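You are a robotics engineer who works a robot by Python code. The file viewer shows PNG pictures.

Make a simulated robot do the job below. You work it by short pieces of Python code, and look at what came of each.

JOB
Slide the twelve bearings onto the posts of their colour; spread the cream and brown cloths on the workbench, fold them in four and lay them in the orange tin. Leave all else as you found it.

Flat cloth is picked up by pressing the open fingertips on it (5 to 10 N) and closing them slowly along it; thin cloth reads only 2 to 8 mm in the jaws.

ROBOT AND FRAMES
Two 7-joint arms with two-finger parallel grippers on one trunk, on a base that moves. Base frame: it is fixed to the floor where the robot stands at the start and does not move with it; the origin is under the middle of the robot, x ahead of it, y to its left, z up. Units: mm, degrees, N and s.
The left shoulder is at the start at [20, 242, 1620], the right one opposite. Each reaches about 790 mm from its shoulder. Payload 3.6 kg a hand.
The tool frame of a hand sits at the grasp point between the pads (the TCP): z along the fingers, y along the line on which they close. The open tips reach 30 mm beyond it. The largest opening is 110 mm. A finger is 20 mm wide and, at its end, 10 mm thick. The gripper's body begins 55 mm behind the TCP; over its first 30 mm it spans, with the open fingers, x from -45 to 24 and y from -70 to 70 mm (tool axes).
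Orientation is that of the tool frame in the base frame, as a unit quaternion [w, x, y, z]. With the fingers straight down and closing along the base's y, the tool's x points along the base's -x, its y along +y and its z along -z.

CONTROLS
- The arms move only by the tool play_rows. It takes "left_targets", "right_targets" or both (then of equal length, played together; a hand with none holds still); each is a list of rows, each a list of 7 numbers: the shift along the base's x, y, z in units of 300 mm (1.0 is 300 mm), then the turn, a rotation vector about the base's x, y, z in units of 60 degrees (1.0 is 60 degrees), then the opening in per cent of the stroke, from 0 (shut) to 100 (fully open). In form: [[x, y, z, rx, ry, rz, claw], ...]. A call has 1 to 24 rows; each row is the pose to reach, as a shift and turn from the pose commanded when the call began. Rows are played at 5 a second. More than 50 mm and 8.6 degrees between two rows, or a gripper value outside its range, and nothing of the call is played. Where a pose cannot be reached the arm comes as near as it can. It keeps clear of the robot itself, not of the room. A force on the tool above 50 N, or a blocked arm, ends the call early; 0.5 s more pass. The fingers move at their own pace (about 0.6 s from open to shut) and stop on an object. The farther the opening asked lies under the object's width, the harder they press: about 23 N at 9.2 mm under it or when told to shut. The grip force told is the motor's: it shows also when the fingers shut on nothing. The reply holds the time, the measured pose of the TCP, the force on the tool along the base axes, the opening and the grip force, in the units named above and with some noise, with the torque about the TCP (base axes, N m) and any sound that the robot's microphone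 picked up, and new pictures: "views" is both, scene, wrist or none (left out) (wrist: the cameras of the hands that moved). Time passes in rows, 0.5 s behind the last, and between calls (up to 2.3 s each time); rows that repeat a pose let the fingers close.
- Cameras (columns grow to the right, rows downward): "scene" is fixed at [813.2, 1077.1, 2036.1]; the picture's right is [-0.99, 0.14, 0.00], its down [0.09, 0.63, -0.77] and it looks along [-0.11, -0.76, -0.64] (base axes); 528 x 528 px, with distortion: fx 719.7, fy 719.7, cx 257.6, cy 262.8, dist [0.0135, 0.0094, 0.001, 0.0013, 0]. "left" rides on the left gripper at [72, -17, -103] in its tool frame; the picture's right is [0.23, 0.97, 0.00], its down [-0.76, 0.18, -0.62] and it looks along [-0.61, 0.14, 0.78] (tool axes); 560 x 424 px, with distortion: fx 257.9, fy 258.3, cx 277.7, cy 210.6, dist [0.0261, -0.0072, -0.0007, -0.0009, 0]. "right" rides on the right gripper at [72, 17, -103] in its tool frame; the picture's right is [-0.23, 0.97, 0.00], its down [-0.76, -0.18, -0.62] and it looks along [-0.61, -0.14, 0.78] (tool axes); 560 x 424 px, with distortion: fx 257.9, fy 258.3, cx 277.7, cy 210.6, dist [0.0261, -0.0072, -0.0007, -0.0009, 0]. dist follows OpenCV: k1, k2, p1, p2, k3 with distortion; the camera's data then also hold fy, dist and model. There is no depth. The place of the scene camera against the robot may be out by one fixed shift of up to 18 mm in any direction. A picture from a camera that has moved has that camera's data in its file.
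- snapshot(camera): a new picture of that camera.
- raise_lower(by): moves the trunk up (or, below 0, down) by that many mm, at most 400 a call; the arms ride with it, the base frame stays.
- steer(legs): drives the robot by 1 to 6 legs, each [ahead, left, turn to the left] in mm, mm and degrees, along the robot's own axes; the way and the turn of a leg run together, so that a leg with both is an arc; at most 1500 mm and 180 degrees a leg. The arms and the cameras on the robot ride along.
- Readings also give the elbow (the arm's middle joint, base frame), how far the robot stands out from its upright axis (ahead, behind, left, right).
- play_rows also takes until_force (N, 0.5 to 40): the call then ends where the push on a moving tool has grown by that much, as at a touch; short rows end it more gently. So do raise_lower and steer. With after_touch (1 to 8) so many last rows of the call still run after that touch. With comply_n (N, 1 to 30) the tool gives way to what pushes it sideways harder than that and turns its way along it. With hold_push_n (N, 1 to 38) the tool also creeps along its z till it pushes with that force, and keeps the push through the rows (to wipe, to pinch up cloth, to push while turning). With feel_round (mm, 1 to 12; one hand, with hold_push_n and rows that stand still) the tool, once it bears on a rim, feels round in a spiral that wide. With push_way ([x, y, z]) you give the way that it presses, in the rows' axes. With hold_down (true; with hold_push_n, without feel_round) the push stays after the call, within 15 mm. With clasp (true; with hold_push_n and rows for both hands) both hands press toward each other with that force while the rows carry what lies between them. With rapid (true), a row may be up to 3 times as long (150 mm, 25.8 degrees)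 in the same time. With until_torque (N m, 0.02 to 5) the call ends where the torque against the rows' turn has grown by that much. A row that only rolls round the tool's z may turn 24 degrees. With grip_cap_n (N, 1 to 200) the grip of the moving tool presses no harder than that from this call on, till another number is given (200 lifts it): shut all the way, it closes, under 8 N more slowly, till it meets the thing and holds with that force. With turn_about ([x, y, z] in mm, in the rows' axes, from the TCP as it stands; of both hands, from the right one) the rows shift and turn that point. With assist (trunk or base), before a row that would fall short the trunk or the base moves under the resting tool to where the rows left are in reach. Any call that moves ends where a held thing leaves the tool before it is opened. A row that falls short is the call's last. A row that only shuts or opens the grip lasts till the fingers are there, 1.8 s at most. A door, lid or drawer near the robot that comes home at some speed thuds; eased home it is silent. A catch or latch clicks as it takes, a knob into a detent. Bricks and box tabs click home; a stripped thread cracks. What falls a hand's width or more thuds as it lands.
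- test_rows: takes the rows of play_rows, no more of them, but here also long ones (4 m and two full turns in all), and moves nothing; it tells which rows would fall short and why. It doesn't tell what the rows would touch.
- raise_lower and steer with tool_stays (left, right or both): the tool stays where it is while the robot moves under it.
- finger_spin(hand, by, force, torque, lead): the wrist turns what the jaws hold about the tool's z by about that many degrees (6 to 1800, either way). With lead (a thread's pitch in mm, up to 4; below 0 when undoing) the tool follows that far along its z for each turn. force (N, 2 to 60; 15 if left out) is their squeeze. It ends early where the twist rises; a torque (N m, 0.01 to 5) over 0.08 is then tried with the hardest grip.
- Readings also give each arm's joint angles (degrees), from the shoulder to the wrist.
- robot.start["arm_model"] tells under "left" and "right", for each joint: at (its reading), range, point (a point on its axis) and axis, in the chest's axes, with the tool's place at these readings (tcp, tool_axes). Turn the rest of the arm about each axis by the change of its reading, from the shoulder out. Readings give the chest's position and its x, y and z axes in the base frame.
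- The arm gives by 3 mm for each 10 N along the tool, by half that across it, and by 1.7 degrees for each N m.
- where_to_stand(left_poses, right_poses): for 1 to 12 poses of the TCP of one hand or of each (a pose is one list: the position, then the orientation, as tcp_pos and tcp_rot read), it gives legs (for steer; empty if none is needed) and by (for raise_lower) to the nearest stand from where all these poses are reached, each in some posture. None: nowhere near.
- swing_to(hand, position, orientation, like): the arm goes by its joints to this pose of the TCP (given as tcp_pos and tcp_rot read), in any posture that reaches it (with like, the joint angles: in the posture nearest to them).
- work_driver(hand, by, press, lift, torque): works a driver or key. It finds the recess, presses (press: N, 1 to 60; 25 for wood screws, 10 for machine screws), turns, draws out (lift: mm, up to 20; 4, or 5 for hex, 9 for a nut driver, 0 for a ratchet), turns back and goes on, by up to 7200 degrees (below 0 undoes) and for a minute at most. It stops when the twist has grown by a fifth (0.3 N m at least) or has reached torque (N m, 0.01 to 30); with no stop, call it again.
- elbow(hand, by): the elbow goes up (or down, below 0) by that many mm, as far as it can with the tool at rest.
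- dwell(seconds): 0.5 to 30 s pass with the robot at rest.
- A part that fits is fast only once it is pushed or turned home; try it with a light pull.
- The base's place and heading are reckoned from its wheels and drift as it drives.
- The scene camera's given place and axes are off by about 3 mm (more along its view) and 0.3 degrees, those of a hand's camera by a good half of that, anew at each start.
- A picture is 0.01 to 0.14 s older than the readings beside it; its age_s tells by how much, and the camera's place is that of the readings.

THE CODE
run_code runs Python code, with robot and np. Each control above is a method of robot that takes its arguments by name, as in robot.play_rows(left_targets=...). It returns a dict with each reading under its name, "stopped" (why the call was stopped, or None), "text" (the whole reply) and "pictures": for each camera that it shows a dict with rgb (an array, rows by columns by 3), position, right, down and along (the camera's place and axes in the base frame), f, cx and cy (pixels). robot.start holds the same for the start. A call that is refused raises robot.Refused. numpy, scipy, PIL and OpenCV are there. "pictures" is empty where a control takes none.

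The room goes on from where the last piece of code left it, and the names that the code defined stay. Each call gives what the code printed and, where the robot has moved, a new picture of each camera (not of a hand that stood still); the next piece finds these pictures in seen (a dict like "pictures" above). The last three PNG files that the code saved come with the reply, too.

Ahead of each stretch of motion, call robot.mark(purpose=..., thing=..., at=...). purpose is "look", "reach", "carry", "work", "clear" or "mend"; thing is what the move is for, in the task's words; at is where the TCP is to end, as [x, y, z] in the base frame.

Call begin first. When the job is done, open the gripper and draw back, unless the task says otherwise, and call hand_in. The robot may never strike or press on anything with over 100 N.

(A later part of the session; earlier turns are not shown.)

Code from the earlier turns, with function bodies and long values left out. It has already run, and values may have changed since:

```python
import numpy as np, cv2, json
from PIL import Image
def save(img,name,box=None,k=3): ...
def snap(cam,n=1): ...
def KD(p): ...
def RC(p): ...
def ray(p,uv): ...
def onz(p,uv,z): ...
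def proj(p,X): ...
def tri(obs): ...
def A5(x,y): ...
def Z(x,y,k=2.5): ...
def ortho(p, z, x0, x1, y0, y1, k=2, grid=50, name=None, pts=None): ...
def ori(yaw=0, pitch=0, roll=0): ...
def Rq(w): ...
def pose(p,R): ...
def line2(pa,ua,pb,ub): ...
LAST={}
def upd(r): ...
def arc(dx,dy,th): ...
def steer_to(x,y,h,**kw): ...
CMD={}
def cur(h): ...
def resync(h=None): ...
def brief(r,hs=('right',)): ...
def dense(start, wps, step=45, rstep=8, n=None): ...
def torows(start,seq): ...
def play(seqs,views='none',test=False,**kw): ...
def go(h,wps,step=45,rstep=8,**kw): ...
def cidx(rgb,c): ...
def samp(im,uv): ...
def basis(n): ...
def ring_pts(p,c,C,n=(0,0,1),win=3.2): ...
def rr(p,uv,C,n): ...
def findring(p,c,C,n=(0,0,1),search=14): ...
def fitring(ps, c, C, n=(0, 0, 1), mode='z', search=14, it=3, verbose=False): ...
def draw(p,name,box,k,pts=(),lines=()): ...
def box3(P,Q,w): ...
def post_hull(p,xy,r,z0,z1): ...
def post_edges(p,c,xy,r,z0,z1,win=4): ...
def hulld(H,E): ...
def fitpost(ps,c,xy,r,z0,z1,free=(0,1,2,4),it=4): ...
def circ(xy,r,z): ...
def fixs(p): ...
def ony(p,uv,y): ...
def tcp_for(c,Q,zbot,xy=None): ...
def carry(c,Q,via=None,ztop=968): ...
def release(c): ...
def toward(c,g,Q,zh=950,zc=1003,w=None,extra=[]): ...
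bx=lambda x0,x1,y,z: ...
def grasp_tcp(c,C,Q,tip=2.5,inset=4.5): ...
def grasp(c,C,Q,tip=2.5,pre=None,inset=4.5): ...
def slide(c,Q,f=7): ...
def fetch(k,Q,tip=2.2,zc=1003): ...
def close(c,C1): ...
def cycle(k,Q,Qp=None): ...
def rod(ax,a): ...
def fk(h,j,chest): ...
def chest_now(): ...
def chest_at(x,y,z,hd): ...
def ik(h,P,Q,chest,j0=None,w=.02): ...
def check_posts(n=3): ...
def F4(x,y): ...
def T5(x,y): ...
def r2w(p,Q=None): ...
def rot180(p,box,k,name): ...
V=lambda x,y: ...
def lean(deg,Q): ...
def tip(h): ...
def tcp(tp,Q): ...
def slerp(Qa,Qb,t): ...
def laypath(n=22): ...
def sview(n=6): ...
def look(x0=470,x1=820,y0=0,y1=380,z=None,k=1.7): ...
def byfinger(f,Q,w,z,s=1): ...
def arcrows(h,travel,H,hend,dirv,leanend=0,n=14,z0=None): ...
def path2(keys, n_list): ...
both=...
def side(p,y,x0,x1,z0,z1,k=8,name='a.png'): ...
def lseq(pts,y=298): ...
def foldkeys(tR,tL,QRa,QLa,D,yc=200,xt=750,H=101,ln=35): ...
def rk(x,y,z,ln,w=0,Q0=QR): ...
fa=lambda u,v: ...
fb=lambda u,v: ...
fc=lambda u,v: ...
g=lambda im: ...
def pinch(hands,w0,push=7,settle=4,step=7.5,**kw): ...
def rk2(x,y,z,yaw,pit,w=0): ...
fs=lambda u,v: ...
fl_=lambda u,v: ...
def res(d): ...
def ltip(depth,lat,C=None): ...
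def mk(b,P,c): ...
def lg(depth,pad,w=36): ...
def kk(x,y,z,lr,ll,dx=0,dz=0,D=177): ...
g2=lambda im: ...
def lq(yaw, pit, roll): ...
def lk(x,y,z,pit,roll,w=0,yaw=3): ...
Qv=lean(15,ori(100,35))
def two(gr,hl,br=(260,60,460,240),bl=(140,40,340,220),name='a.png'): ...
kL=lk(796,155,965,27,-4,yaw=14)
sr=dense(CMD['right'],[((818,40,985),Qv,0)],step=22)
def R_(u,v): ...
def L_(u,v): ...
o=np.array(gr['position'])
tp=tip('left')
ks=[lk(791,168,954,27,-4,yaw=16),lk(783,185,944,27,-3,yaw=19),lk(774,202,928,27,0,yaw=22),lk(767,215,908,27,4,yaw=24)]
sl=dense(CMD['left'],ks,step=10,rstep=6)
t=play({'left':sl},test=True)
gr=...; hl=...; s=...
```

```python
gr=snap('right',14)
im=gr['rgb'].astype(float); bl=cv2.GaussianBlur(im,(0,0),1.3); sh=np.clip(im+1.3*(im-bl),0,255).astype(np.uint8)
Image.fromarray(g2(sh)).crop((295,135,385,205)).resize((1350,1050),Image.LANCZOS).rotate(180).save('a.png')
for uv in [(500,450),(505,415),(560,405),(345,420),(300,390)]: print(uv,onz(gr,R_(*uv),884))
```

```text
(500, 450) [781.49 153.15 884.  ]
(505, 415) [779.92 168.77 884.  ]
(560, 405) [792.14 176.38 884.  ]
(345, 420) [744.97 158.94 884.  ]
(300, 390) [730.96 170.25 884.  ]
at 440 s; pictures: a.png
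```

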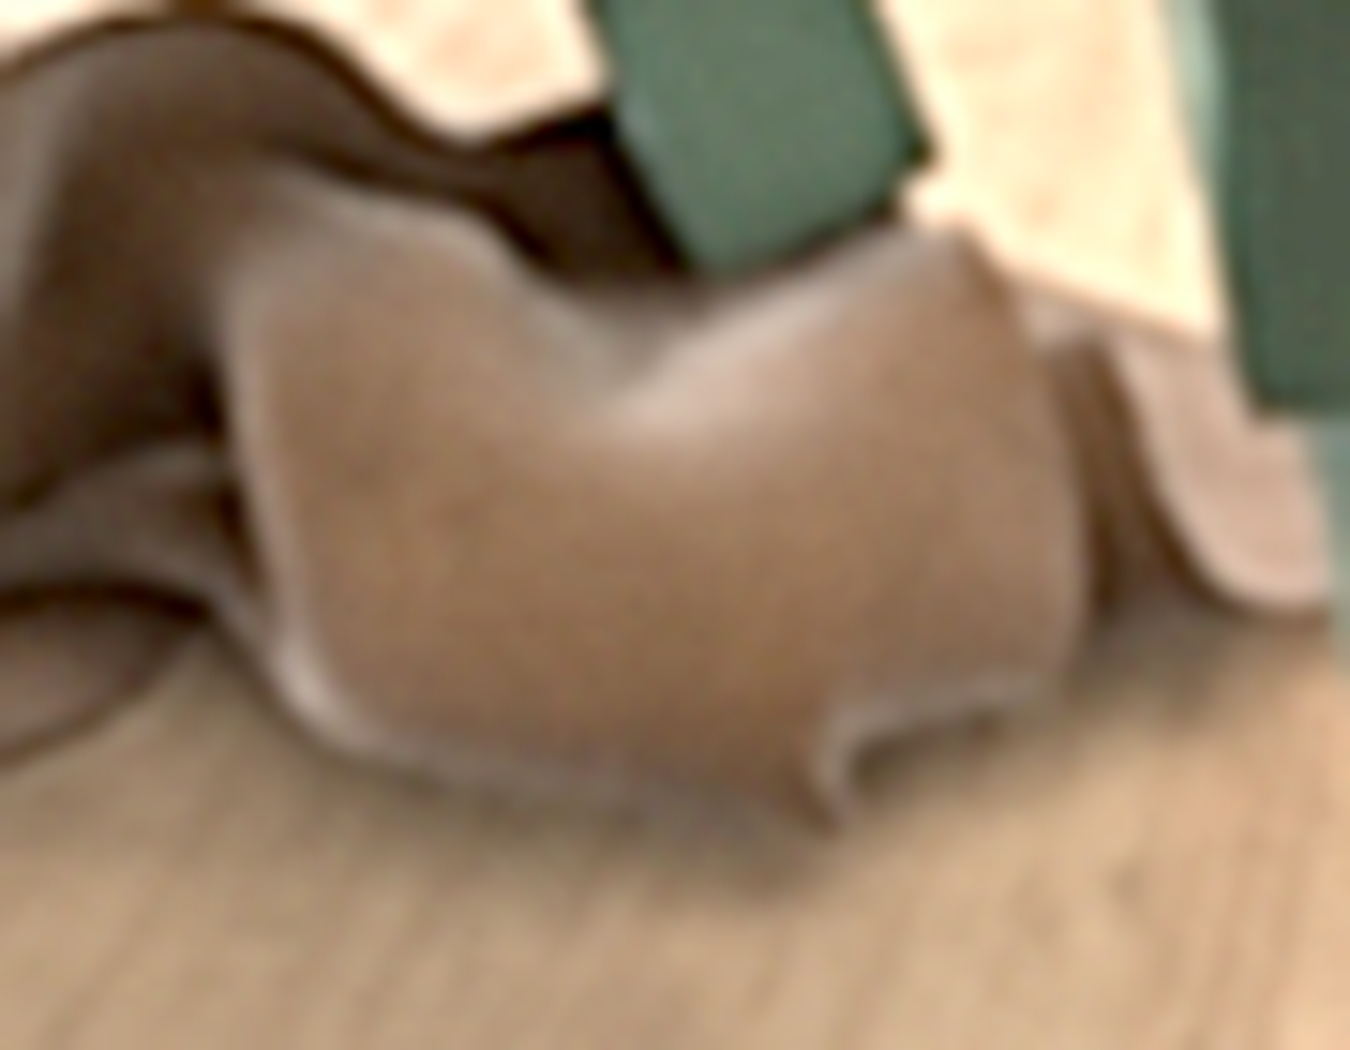

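```python
from scipy.spatial import cKDTree
def handpts(h,P,Q,w=0):
    sy=-17 if h=='left' else 17
    pts=[]
    for s_ in(-1,1):
        for z in np.arange(-55,31,10):
            for x in(-10,10): pts+= [(x,s_*(w/2+10+(8 if z<10 else 0)),z),(x,s_*w/2,z)]
    for z in(-55,-70,-85,-110):
        for x in(-45,-10,24):
            for y in np.linspace(-70,70,8): pts.append((x,y,z))
    for z in np.arange(-120,-260,-20):
        for a in np.arange(0,6.28,.6): pts.append((48*np.cos(a),48*np.sin(a),z))
    for dx in(-25,0,22):
        for dy in(-25,0,25):
            for dz in(-35,-10,12): pts.append((72+dx,sy+dy,-103+dz))
    return np.array(P)+Q.apply(np.array(pts,float))
def clear(sl,sr):
    n=max(len(sl),len(sr)); out=[]
    for i in range(n):
        a=sl[min(i,len(sl)-1)]; b=sr[min(i,len(sr)-1)]
        out.append(cKDTree(handpts('left',*a)).query(handpts('right',*b))[0].min())
    return np.round(out)
def postclear(sr):
    posts=np.array([(743,y,z) for y in(-40,-96,-162) for z in(900,920,940,965)])
    return round(min(cKDTree(handpts('right',*b)).query(posts)[0].min() for b in sr))
kL=lk(768,190,988,27,8,yaw=16)
kR=rk2(622,92,925,38,28)
sl=dense(CMD['left'],[lk(768,205,945,27,6,yaw=20),kL],step=22,rstep=6)
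sr=dense(CMD['right'],[((725,35,1005),slerp(Qv,ori(38,28),.5),0),((635,60,985),ori(42,28),0),kR],step=42)
print(clear(sl,sr),postclear(sr))
t=play({'left':sl,'right':sr},test=True)
if 'every row' in t['text'] and clear(sl,sr).min()>30:
    robot.mark(purpose='reach',thing='brown cloth',at=list(np.round(kR[0])))
    r=play({'left':sl,'right':sr}); brief(r,('left','right'))
    s,hl,gr=look(540,860,30,350,k=1.7)
    Image.fromarray(g(gr['rgb'])).crop((80,0,480,260)).resize((1200,780),Image.LANCZOS).rotate(180).save('b.png')
```

```text
[83. 76. 70. 63. 51. 37. 31. 31. 37. 45. 53.] 44
TEST 11 every row is in reach
t=443.2 stop=None
 left pos [755.4, 191.6, 1012.8] F [0.9, -0.1, 0.4] M [0.03, 0.13, 0.02] w 2.3 gf 22.7
   j [47.2, 8.8, -71.9, 78.5, 50.3, -93.5, 111.8] elbow [525.1, 438.9, 1208.9]
 right pos [611.5, 82.7, 950.3] F [-0.8, 1.2, -0.6] M [-0.12, -0.14, -0.14] w 0.0 gf 14.7
   j [22.9, 34.4, -66.8, 107.2, 39.9, -70.3, 48.4] elbow [397.8, -218.0, 1170.1] 
  chest [270.9, 179.4, 1419.4] ["left joints allow a turn about the tool's z of: [310.0, -90.0]", "right joints allow a turn about the tool's z of: [170.0, -290.0]", 'stops so far: 2']
at 443 s; pictures: scene, right, left, a.png, b.png
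```

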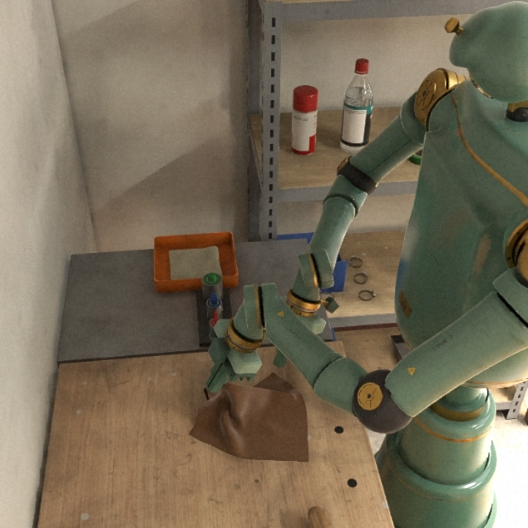

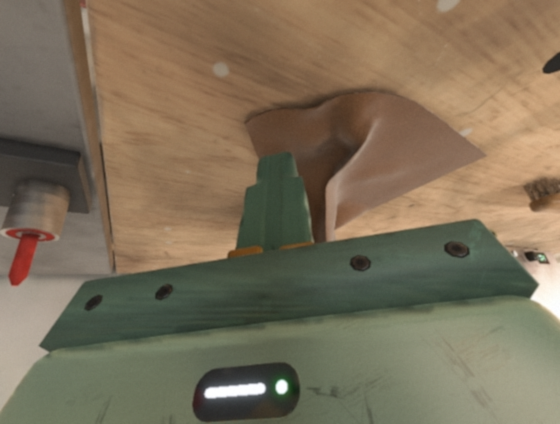

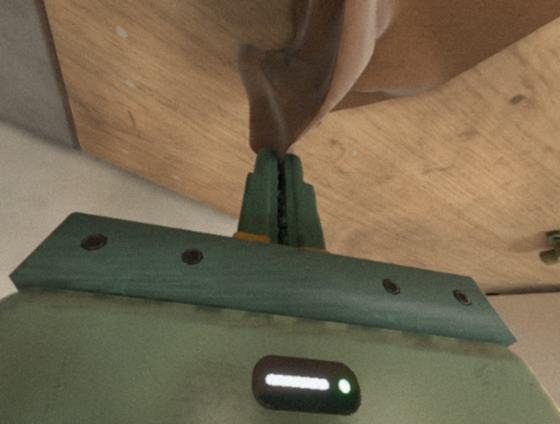

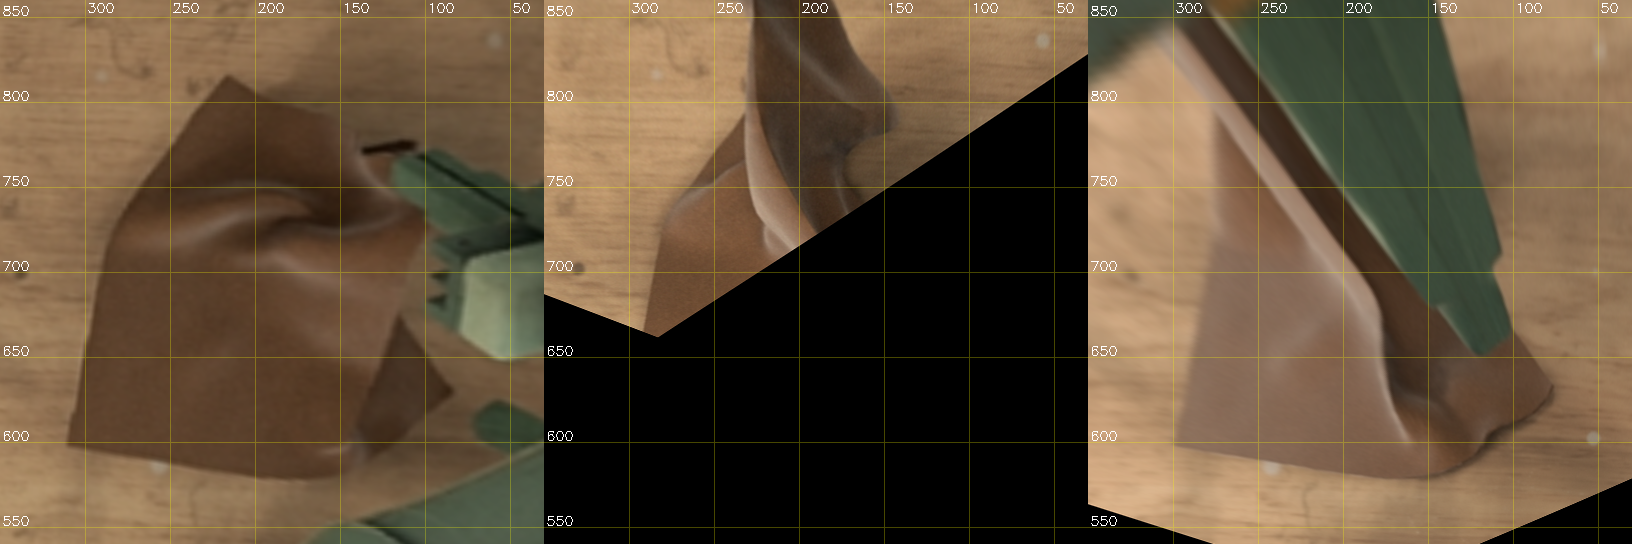

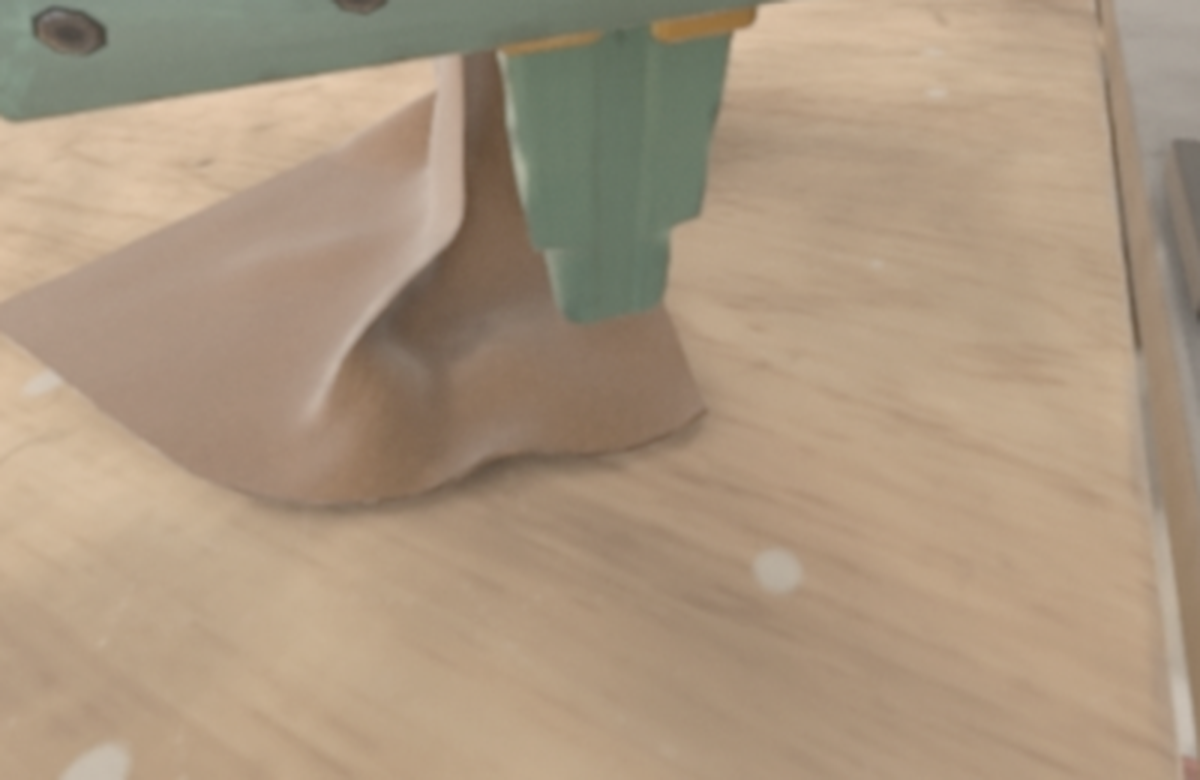

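```python
kL=lk(778,152,977,25,14,yaw=14)
kR=rk2(639,103,892,38,30)
sl=dense(CMD['left'],[kL],step=14,rstep=6)
sr=dense(CMD['right'],[rk2(636,100,902,38,30),kR],step=12)
print(clear(sl,sr))
if clear(sl,sr).min()>20:
    robot.mark(purpose='reach',thing='brown cloth',at=list(np.round(kR[0])))
    r=play({'left':sl,'right':sr}); brief(r,('left','right'))
    kE=rk2(610,87,892,38,30)
    robot.mark(purpose='work',thing='brown cloth',at=list(np.round(kE[0])))
    r=play({'right':[kR]*5+dense(kR,[kE],step=9)+[kE]},hold_push_n=6,push_way=[0,0,-1],hold_down=True); CMD['right'][2]=0; brief(r,('left','right'))
    s,hl,gr=look(540,860,30,350,k=1.7)
    both(hl,gr)
```

```text
[52. 50. 48. 49.]
t=444.5 stop=None
 left pos [765.5, 157.5, 1001.8] F [0.7, 0.0, 0.2] M [0.03, 0.09, 0.0] w 2.3 gf 23.5
   j [47.6, 5.0, -70.9, 70.8, 50.0, -82.0, 104.4] elbow [526.8, 418.0, 1211.0]
 right pos [628.1, 93.1, 916.8] F [-1.1, 1.4, -0.6] M [-0.13, -0.17, -0.15] w 0.0 gf 14.3
   j [22.8, 30.4, -67.7, 97.4, 34.9, -60.8, 44.1] elbow [401.0, -198.0, 1161.2] 
  chest [270.8, 179.5, 1419.4] ["left joints allow a turn about the tool's z of: [300.0, -90.0]", "right joints allow a turn about the tool's z of: [150.0, -290.0]", 'stops so far: 2']
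t=446.8 stop=None
 left pos [765.3, 157.9, 1001.8] F [0.8, -0.5, 0.1] M [0.08, 0.1, 0.03] w 2.3 gf 22.8
   j [47.6, 5.0, -71.0, 70.8, 50.0, -82.0, 104.4] elbow [526.8, 418.0, 1211.0]
 right pos [600.0, 77.7, 913.7] F [0.9, 2.0, 6.7] M [-0.08, -0.2, -0.15] w 0.0 gf 14.7
   j [18.6, 34.2, -67.3, 102.1, 30.9, -59.6, 45.7] elbow [378.8, -216.9, 1162.1] 
  chest [270.6, 179.7, 1419.4] ["right joints allow a turn about the tool's z of: [160.0, -290.0]", 'stops so far: 2']
at 447 s; pictures: scene, right, left, a.png, b.png
```

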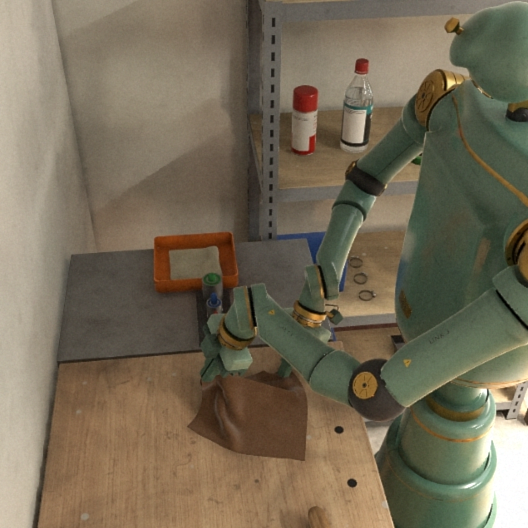

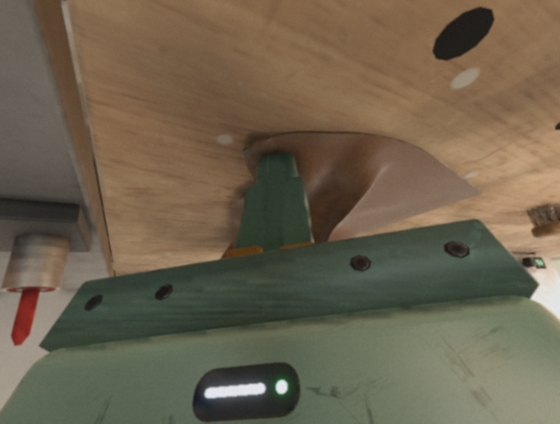

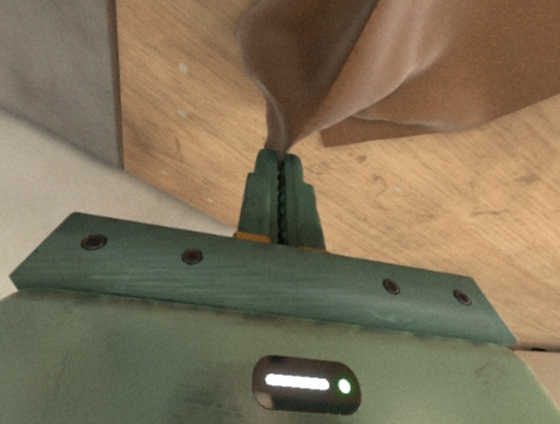

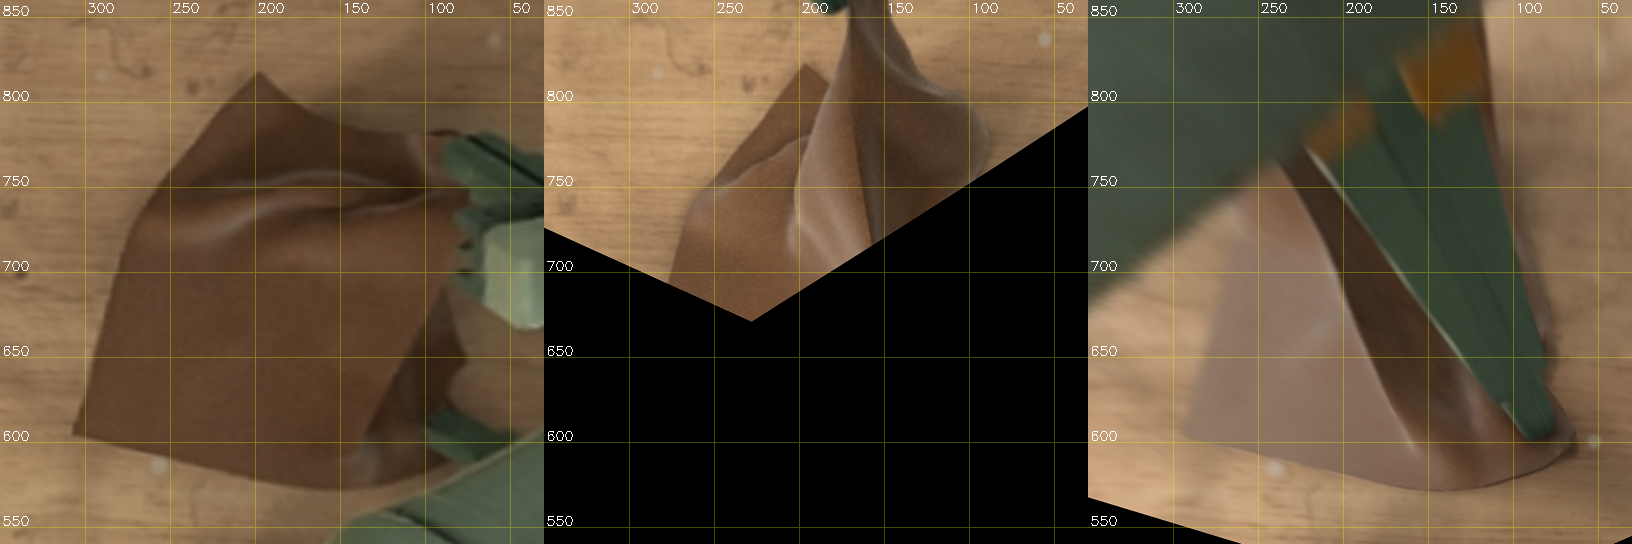

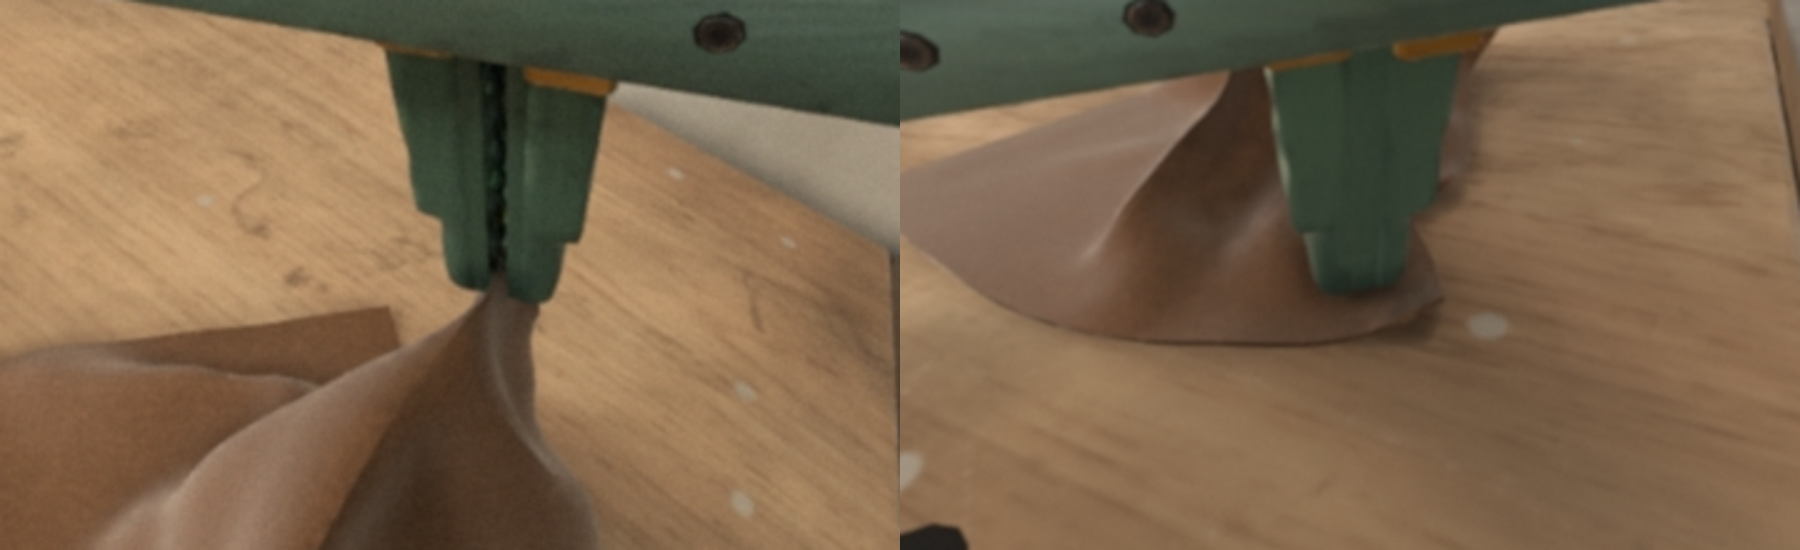

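```python
kL=lk(793,151,977,27,12,yaw=16)
robot.mark(purpose='work',thing='brown cloth',at=list(np.round(kL[0])))
r=go('left',[kL],step=5); brief(r,('left','right'))
s,hl,gr=look(540,860,30,350,k=1.7)
Image.fromarray(np.hstack([np.array(Image.fromarray(g(hl['rgb'])).crop((170,0,370,180)).resize((800,720),Image.LANCZOS).rotate(180)),np.array(Image.fromarray(g(gr['rgb'])).crop((180,100,380,280)).resize((800,720),Image.LANCZOS).rotate(180))])).save('b.png')
Image.fromarray(g2(s['rgb'])).crop((170,340,340,480)).resize((1020,840),Image.LANCZOS).save('c.png')
```

```text
t=448.0 stop=None
 left pos [780.2, 155.0, 1001.7] F [0.3, -0.3, 0.1] M [0.05, 0.05, 0.02] w 2.3 gf 22.8
   j [49.7, 1.8, -72.3, 64.8, 48.7, -81.9, 106.1] elbow [534.1, 400.1, 1220.0]
 right pos [599.8, 77.6, 913.7] F [0.8, 1.9, 6.6] M [-0.06, -0.22, -0.14] w 0.0 gf 14.6
   j [18.5, 34.2, -67.3, 102.1, 30.8, -59.7, 45.8] elbow [378.8, -216.9, 1162.1] 
  chest [270.5, 179.4, 1419.5] ["left joints allow a turn about the tool's z of: [300.0, -80.0]", 'stops so far: 2']
at 448 s; pictures: scene, left, a.png, b.png, c.png
```

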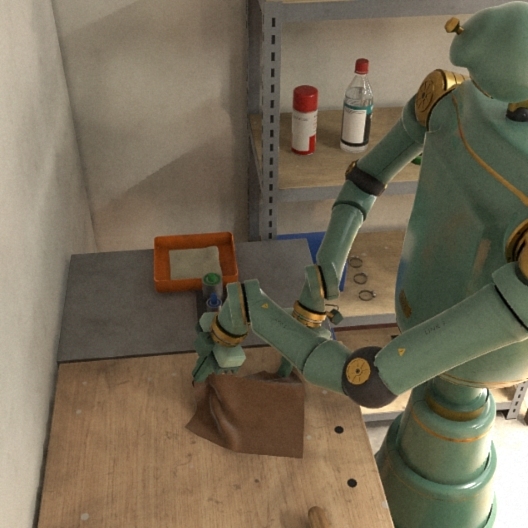

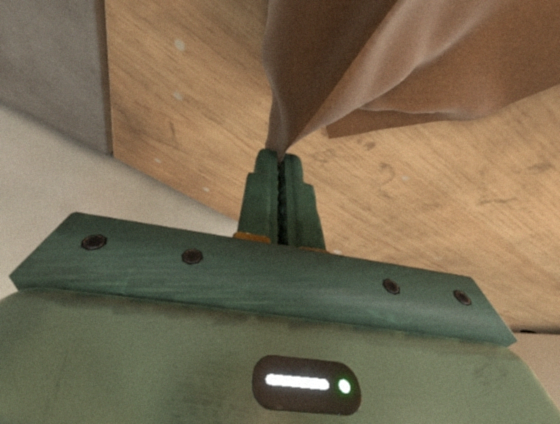

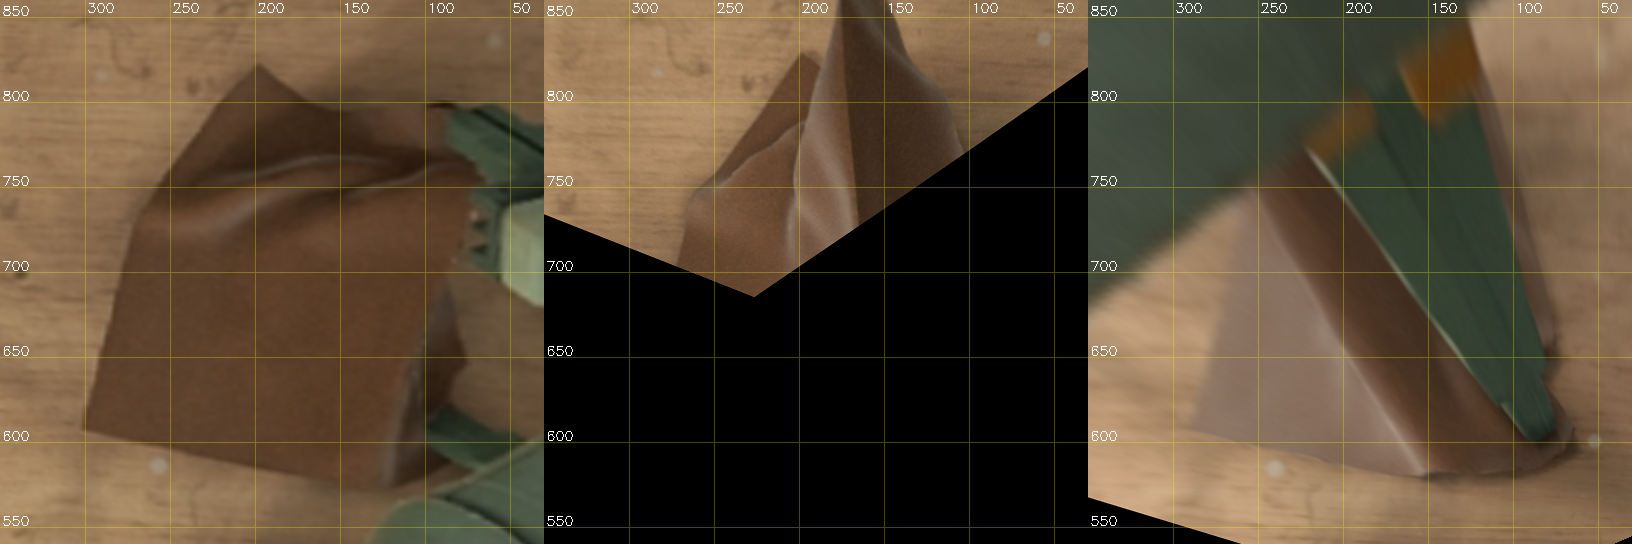

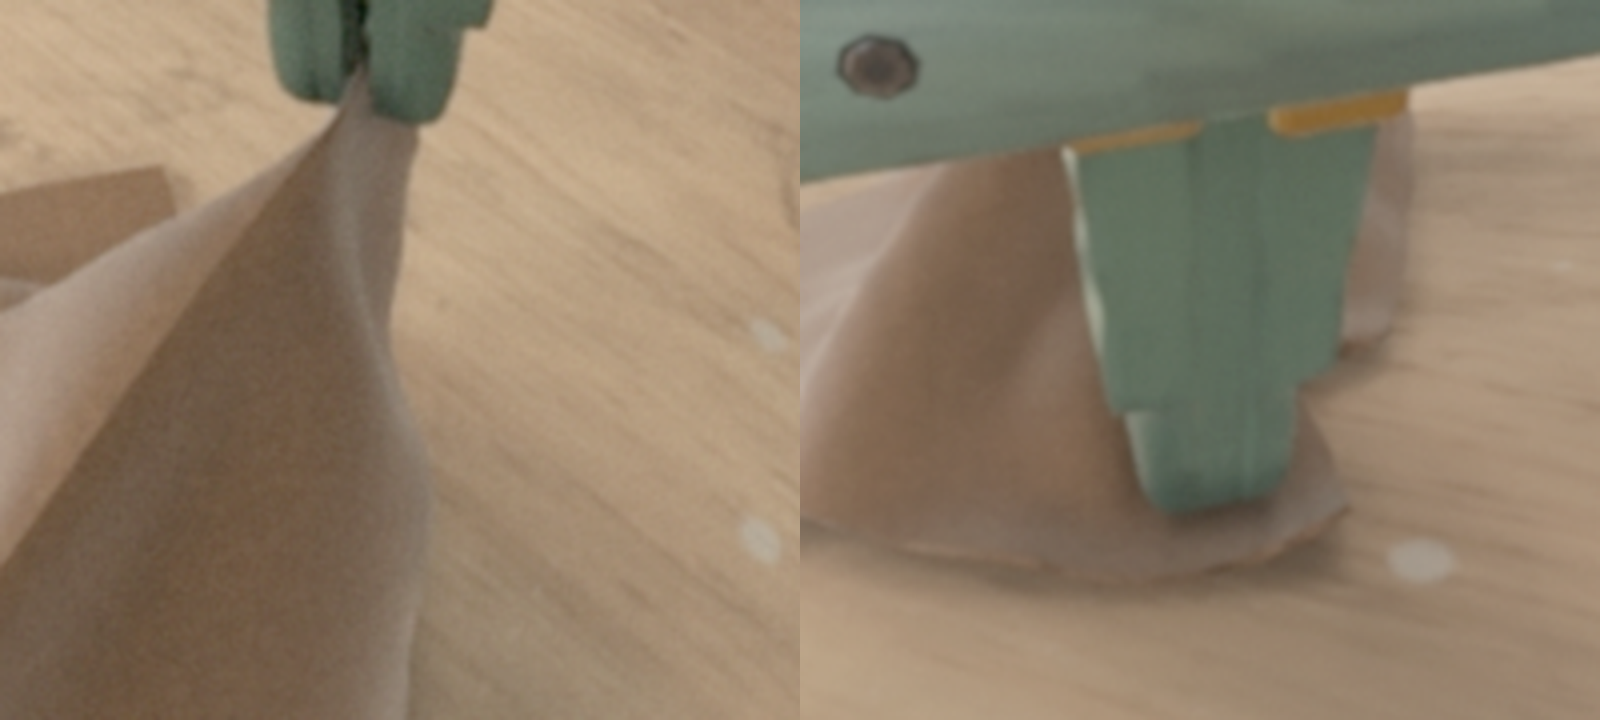

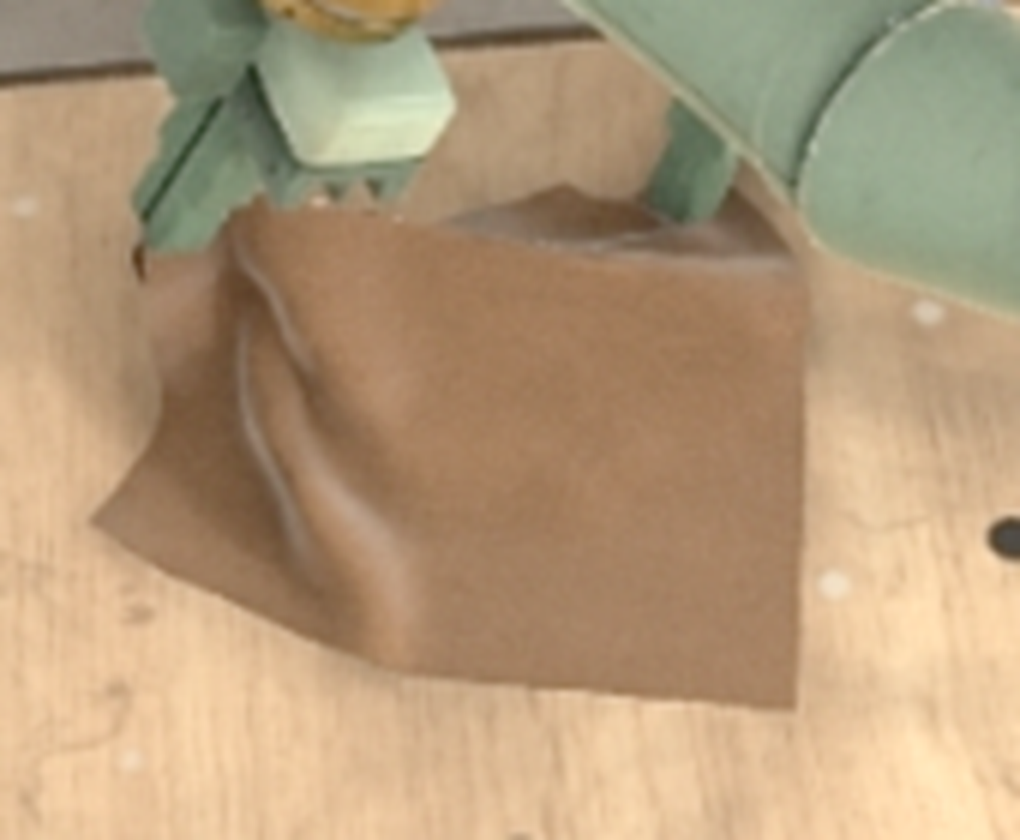

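```python
sr0=[tuple(CMD['right'])]
for pit,rol,yaw in [(42,-15,14),(42,-25,12),(45,-20,8),(38,-20,14)]:
    ks=[lk(797,148,968,pit,rol,yaw=yaw),lk(799,153,960,pit,rol,yaw=yaw),lk(793,175,951,pit,rol,yaw=yaw+2),lk(784,198,943,pit-2,rol,yaw=yaw+4),lk(775,215,932,pit-4,rol+5,yaw=yaw+6)]
    sl=dense(CMD['left'],ks,step=12,rstep=8)
    print(pit,rol,yaw,clear(sl,sr0)); t=play({'left':sl},test=True)
```

```text
42 -15 14 [67. 54. 38. 24. 13. 11. 10. 11. 13. 13. 16. 21. 23.]
TEST 13 every row is in reach
42 -25 12 [68. 55. 39. 26. 14. 11.  6.  5. 10. 14. 17. 19. 21. 23. 23.]
TEST 15 left hand would fall short: row 6, 7, 8, 9, 10, 11, 12 (row 6: the arm would meet the robot's body; short by 4.0 mm and 7.0 degrees; another posture of the arm reaches the last pose; with assist the robot looks for a place from which the rows are in reach)
45 -20 8 [68. 56. 41. 29. 17. 11.  8.  6. 14. 17. 18. 20. 23. 23.]
TEST 14 every row is in reach
38 -20 14 [68. 54. 39. 25. 11. 10. 14. 13. 10. 13. 17. 17. 20. 25.]
TEST 14 left hand would fall short: row 5, 6, 7, 8, 9 (row 5: the arm would meet the robot's body; short by 3.0 mm and 4.0 degrees; another posture of the arm reaches the last pose; with assist the robot looks for a place from which the rows are in reach)
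at 448 s; pictures: scene
```

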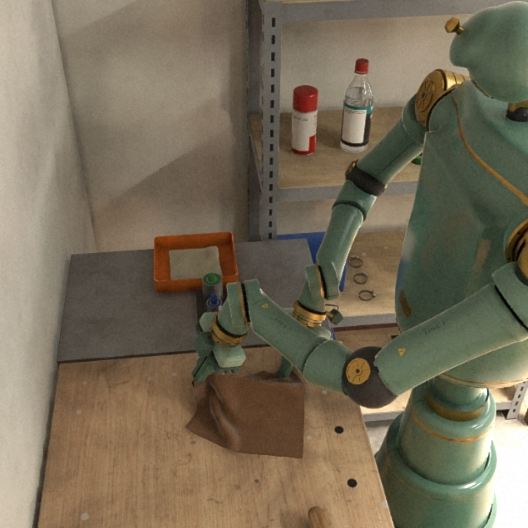

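```python
for pit,rol,yaw in [(40,-12,0),(38,-15,-5),(36,-10,0),(42,-15,-8),(40,-18,-10)]:
    ks=[lk(797,152,968,pit,rol,yaw=yaw),lk(798,158,960,pit,rol,yaw=yaw),lk(792,179,951,pit,rol,yaw=yaw+3),lk(783,200,943,pit-2,rol,yaw=yaw+6),lk(774,217,932,pit-4,rol+5,yaw=yaw+9)]
    sl=dense(CMD['left'],ks,step=12,rstep=8)
    print(pit,rol,yaw,clear(sl,sr0)); t=play({'left':sl},test=True)
    j,err,pts=ik('left',ks[1][0],ks[1][1],chest_now()); print(np.round(j),np.round(pts[3]),np.round(pts[5]))
print(np.round(fk('right',np.array(LAST['right_joint angles']),chest_now())[2]))
```

```text
40 -12 0 [70. 61. 52. 44. 34. 33. 32. 34. 33. 33. 36. 39.]
TEST 12 every row is in reach
[ 51.  -5. -87.  57.  34. -86. 101.] [ 529.  364. 1221.] [ 657.  123. 1125.]
38 -15 -5 [71. 63. 56. 50. 42. 43. 41. 40. 40. 42. 42. 44.]
TEST 12 every row is in reach
[ 52.  -4. -87.  57.  37. -85.  93.] [ 533.  365. 1226.] [ 663.  125. 1130.]
36 -10 0 [70. 61. 53. 46. 44. 43. 43. 44. 44. 48. 52.]
TEST 11 every row is in reach
[ 51.  -4. -85.  57.  38. -85.  98.] [ 532.  366. 1224.] [ 669.  127. 1135.]
42 -15 -8 [70. 62. 54. 47. 41. 40. 40. 38. 37. 37. 39. 40.]
TEST 12 every row is in reach
[ 52.  -2. -90.  61.  33. -82.  94.] [ 533.  380. 1222.] [ 652.  135. 1123.]
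40 -18 -10 [72. 66. 59. 55. 50. 45. 45. 44. 43. 41. 41. 43. 43.]
TEST 13 every row is in reach
[ 52.  -3. -90.  59.  36. -84.  89.] [ 535.  372. 1226.] [ 659.  129. 1128.]
[[ 288.    6. 1419.]
 [ 287.  -62. 1419.]
 [ 310. -115. 1346.]
 [ 378. -216. 1162.]
 [ 432. -149. 1118.]
 [ 524.   19. 1078.]
 [ 545.   36. 1031.]]
at 448 s; pictures: scene
```

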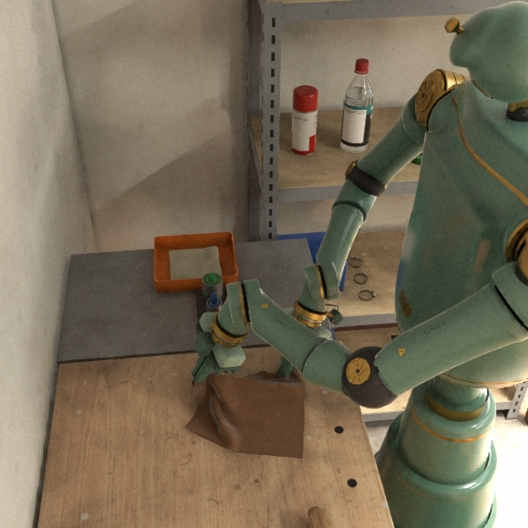

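```python
pit,rol,yaw=38,-15,-5
k0=lk(797,152,970,pit,rol,yaw=yaw)
robot.mark(purpose='work',thing='brown cloth',at=list(np.round(k0[0])))
r=go('left',[k0],step=12,rstep=7); brief(r,('left','right'))
def v3():
    global s,hl,gr
    gr=snap('right',3); hl=snap('left',3); s=sview()
    Image.fromarray(np.hstack([np.array(Image.fromarray(g(hl['rgb'])).crop((120,0,400,200)).resize((980,700),Image.LANCZOS).rotate(180)),np.array(Image.fromarray(g(gr['rgb'])).crop((180,100,380,280)).resize((778,700),Image.LANCZOS).rotate(180))])).save('b.png')
    Image.fromarray(g2(s['rgb'])).crop((170,340,340,480)).resize((1020,840),Image.LANCZOS).save('c.png')
v3()
```

```text
t=449.8 stop=None
 left pos [779.2, 149.2, 991.4] F [0.3, 0.2, 0.6] M [-0.06, 0.08, 0.02] w 2.3 gf 23.3
   j [51.7, -5.0, -85.6, 57.7, 37.4, -87.7, 92.9] elbow [532.1, 362.0, 1226.1]
 right pos [599.8, 77.5, 913.7] F [0.5, 2.1, 6.5] M [-0.06, -0.24, -0.15] w 0.0 gf 14.6
   j [18.5, 34.2, -67.3, 102.1, 30.8, -59.7, 45.8] elbow [378.8, -216.9, 1162.1] 
  chest [270.5, 179.4, 1419.5] ["left joints allow a turn about the tool's z of: [280.0, -100.0]", 'stops so far: 2']
at 450 s; pictures: scene, left, b.png, c.png
```

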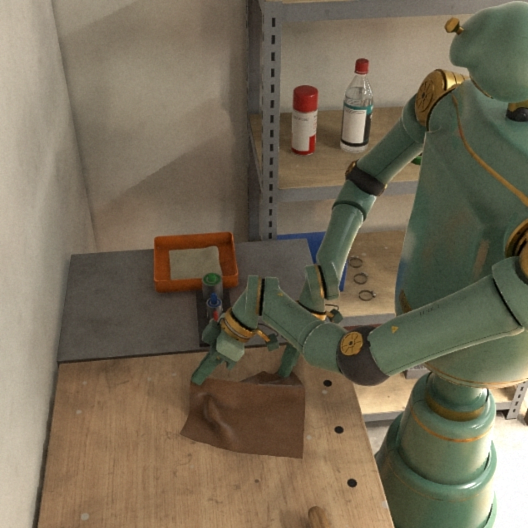

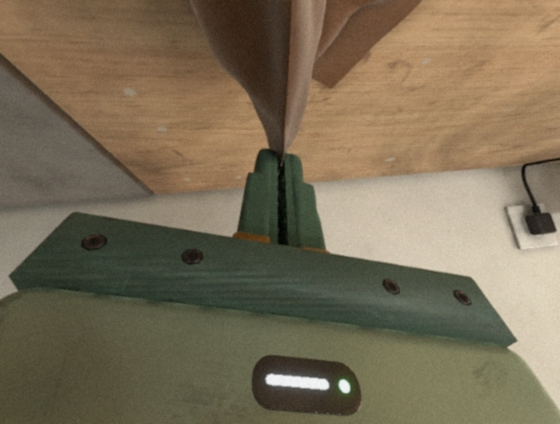

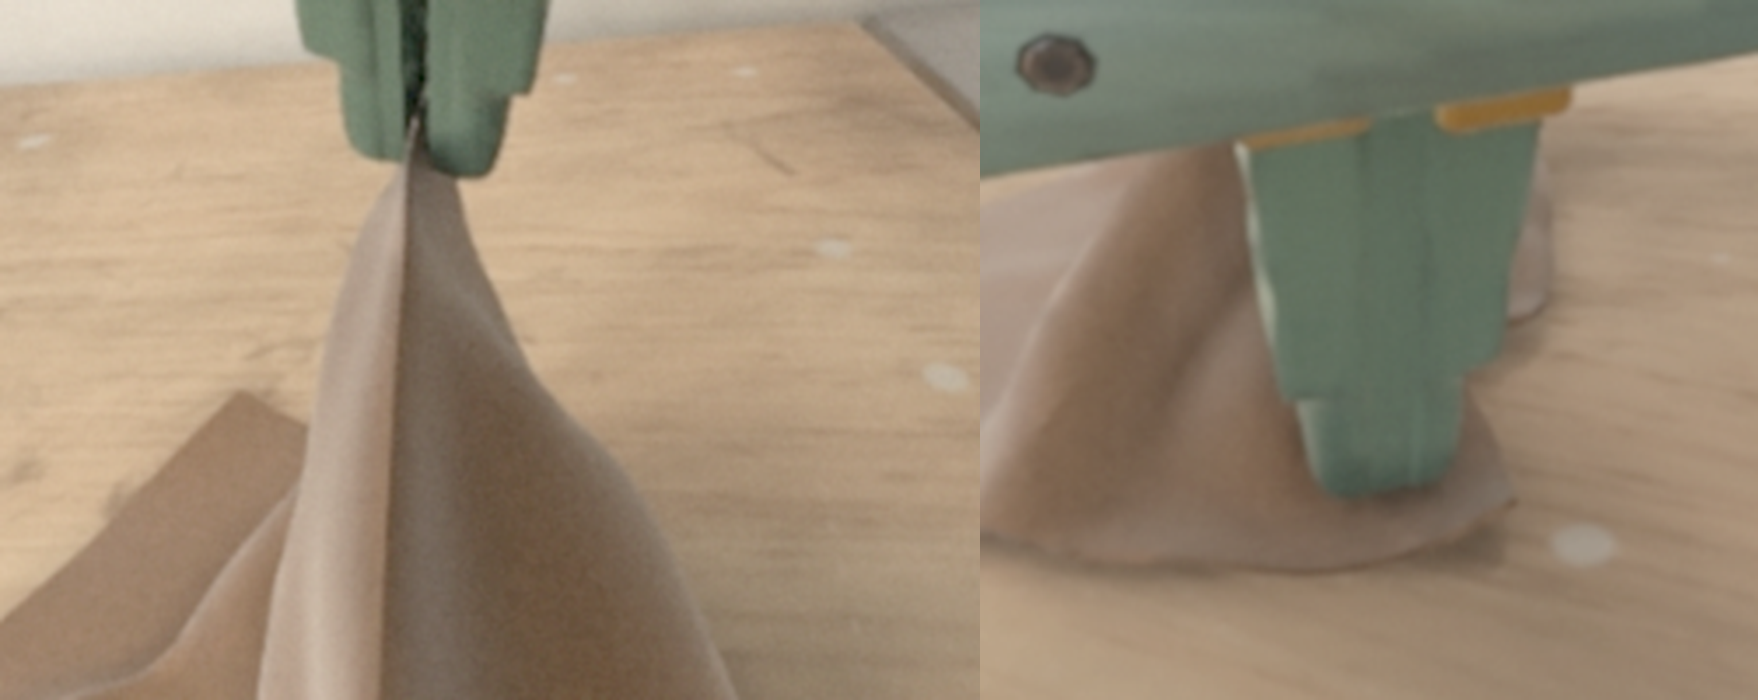

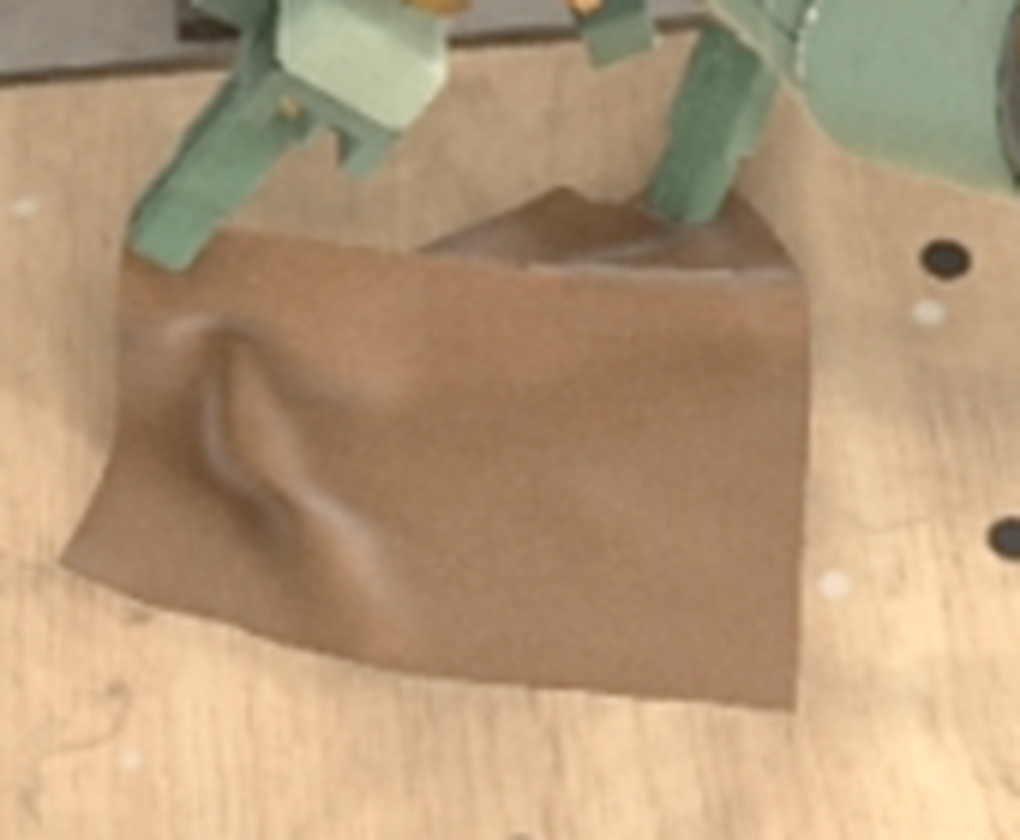

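```python
ks=[lk(798,160,961,pit,rol,yaw=yaw),lk(792,180,952,pit,rol,yaw=yaw+3),lk(784,200,943,pit-2,rol,yaw=yaw+6),lk(776,216,930,pit-4,rol+5,yaw=yaw+9)]
robot.mark(purpose='work',thing='brown cloth',at=list(np.round(ks[-1][0])))
r=go('left',ks,step=11,rstep=7); brief(r,('left','right'))
v3()
```

```text
t=452.3 stop=None
 left pos [758.8, 212.0, 952.0] F [0.5, -0.3, 0.5] M [0.02, 0.09, 0.02] w 2.3 gf 23.2
   j [46.8, 4.6, -84.0, 65.7, 36.5, -87.9, 102.6] elbow [520.0, 415.0, 1202.2]
 right pos [599.8, 77.5, 913.7] F [0.6, 2.1, 6.6] M [-0.07, -0.23, -0.15] w 0.0 gf 14.8
   j [18.5, 34.2, -67.2, 102.2, 30.9, -59.8, 45.8] elbow [378.8, -216.9, 1162.1] 
  chest [270.5, 179.6, 1419.1] ["left joints allow a turn about the tool's z of: [300.0, -100.0]", 'stops so far: 2']
at 452 s; pictures: scene, left, b.png, c.png
```

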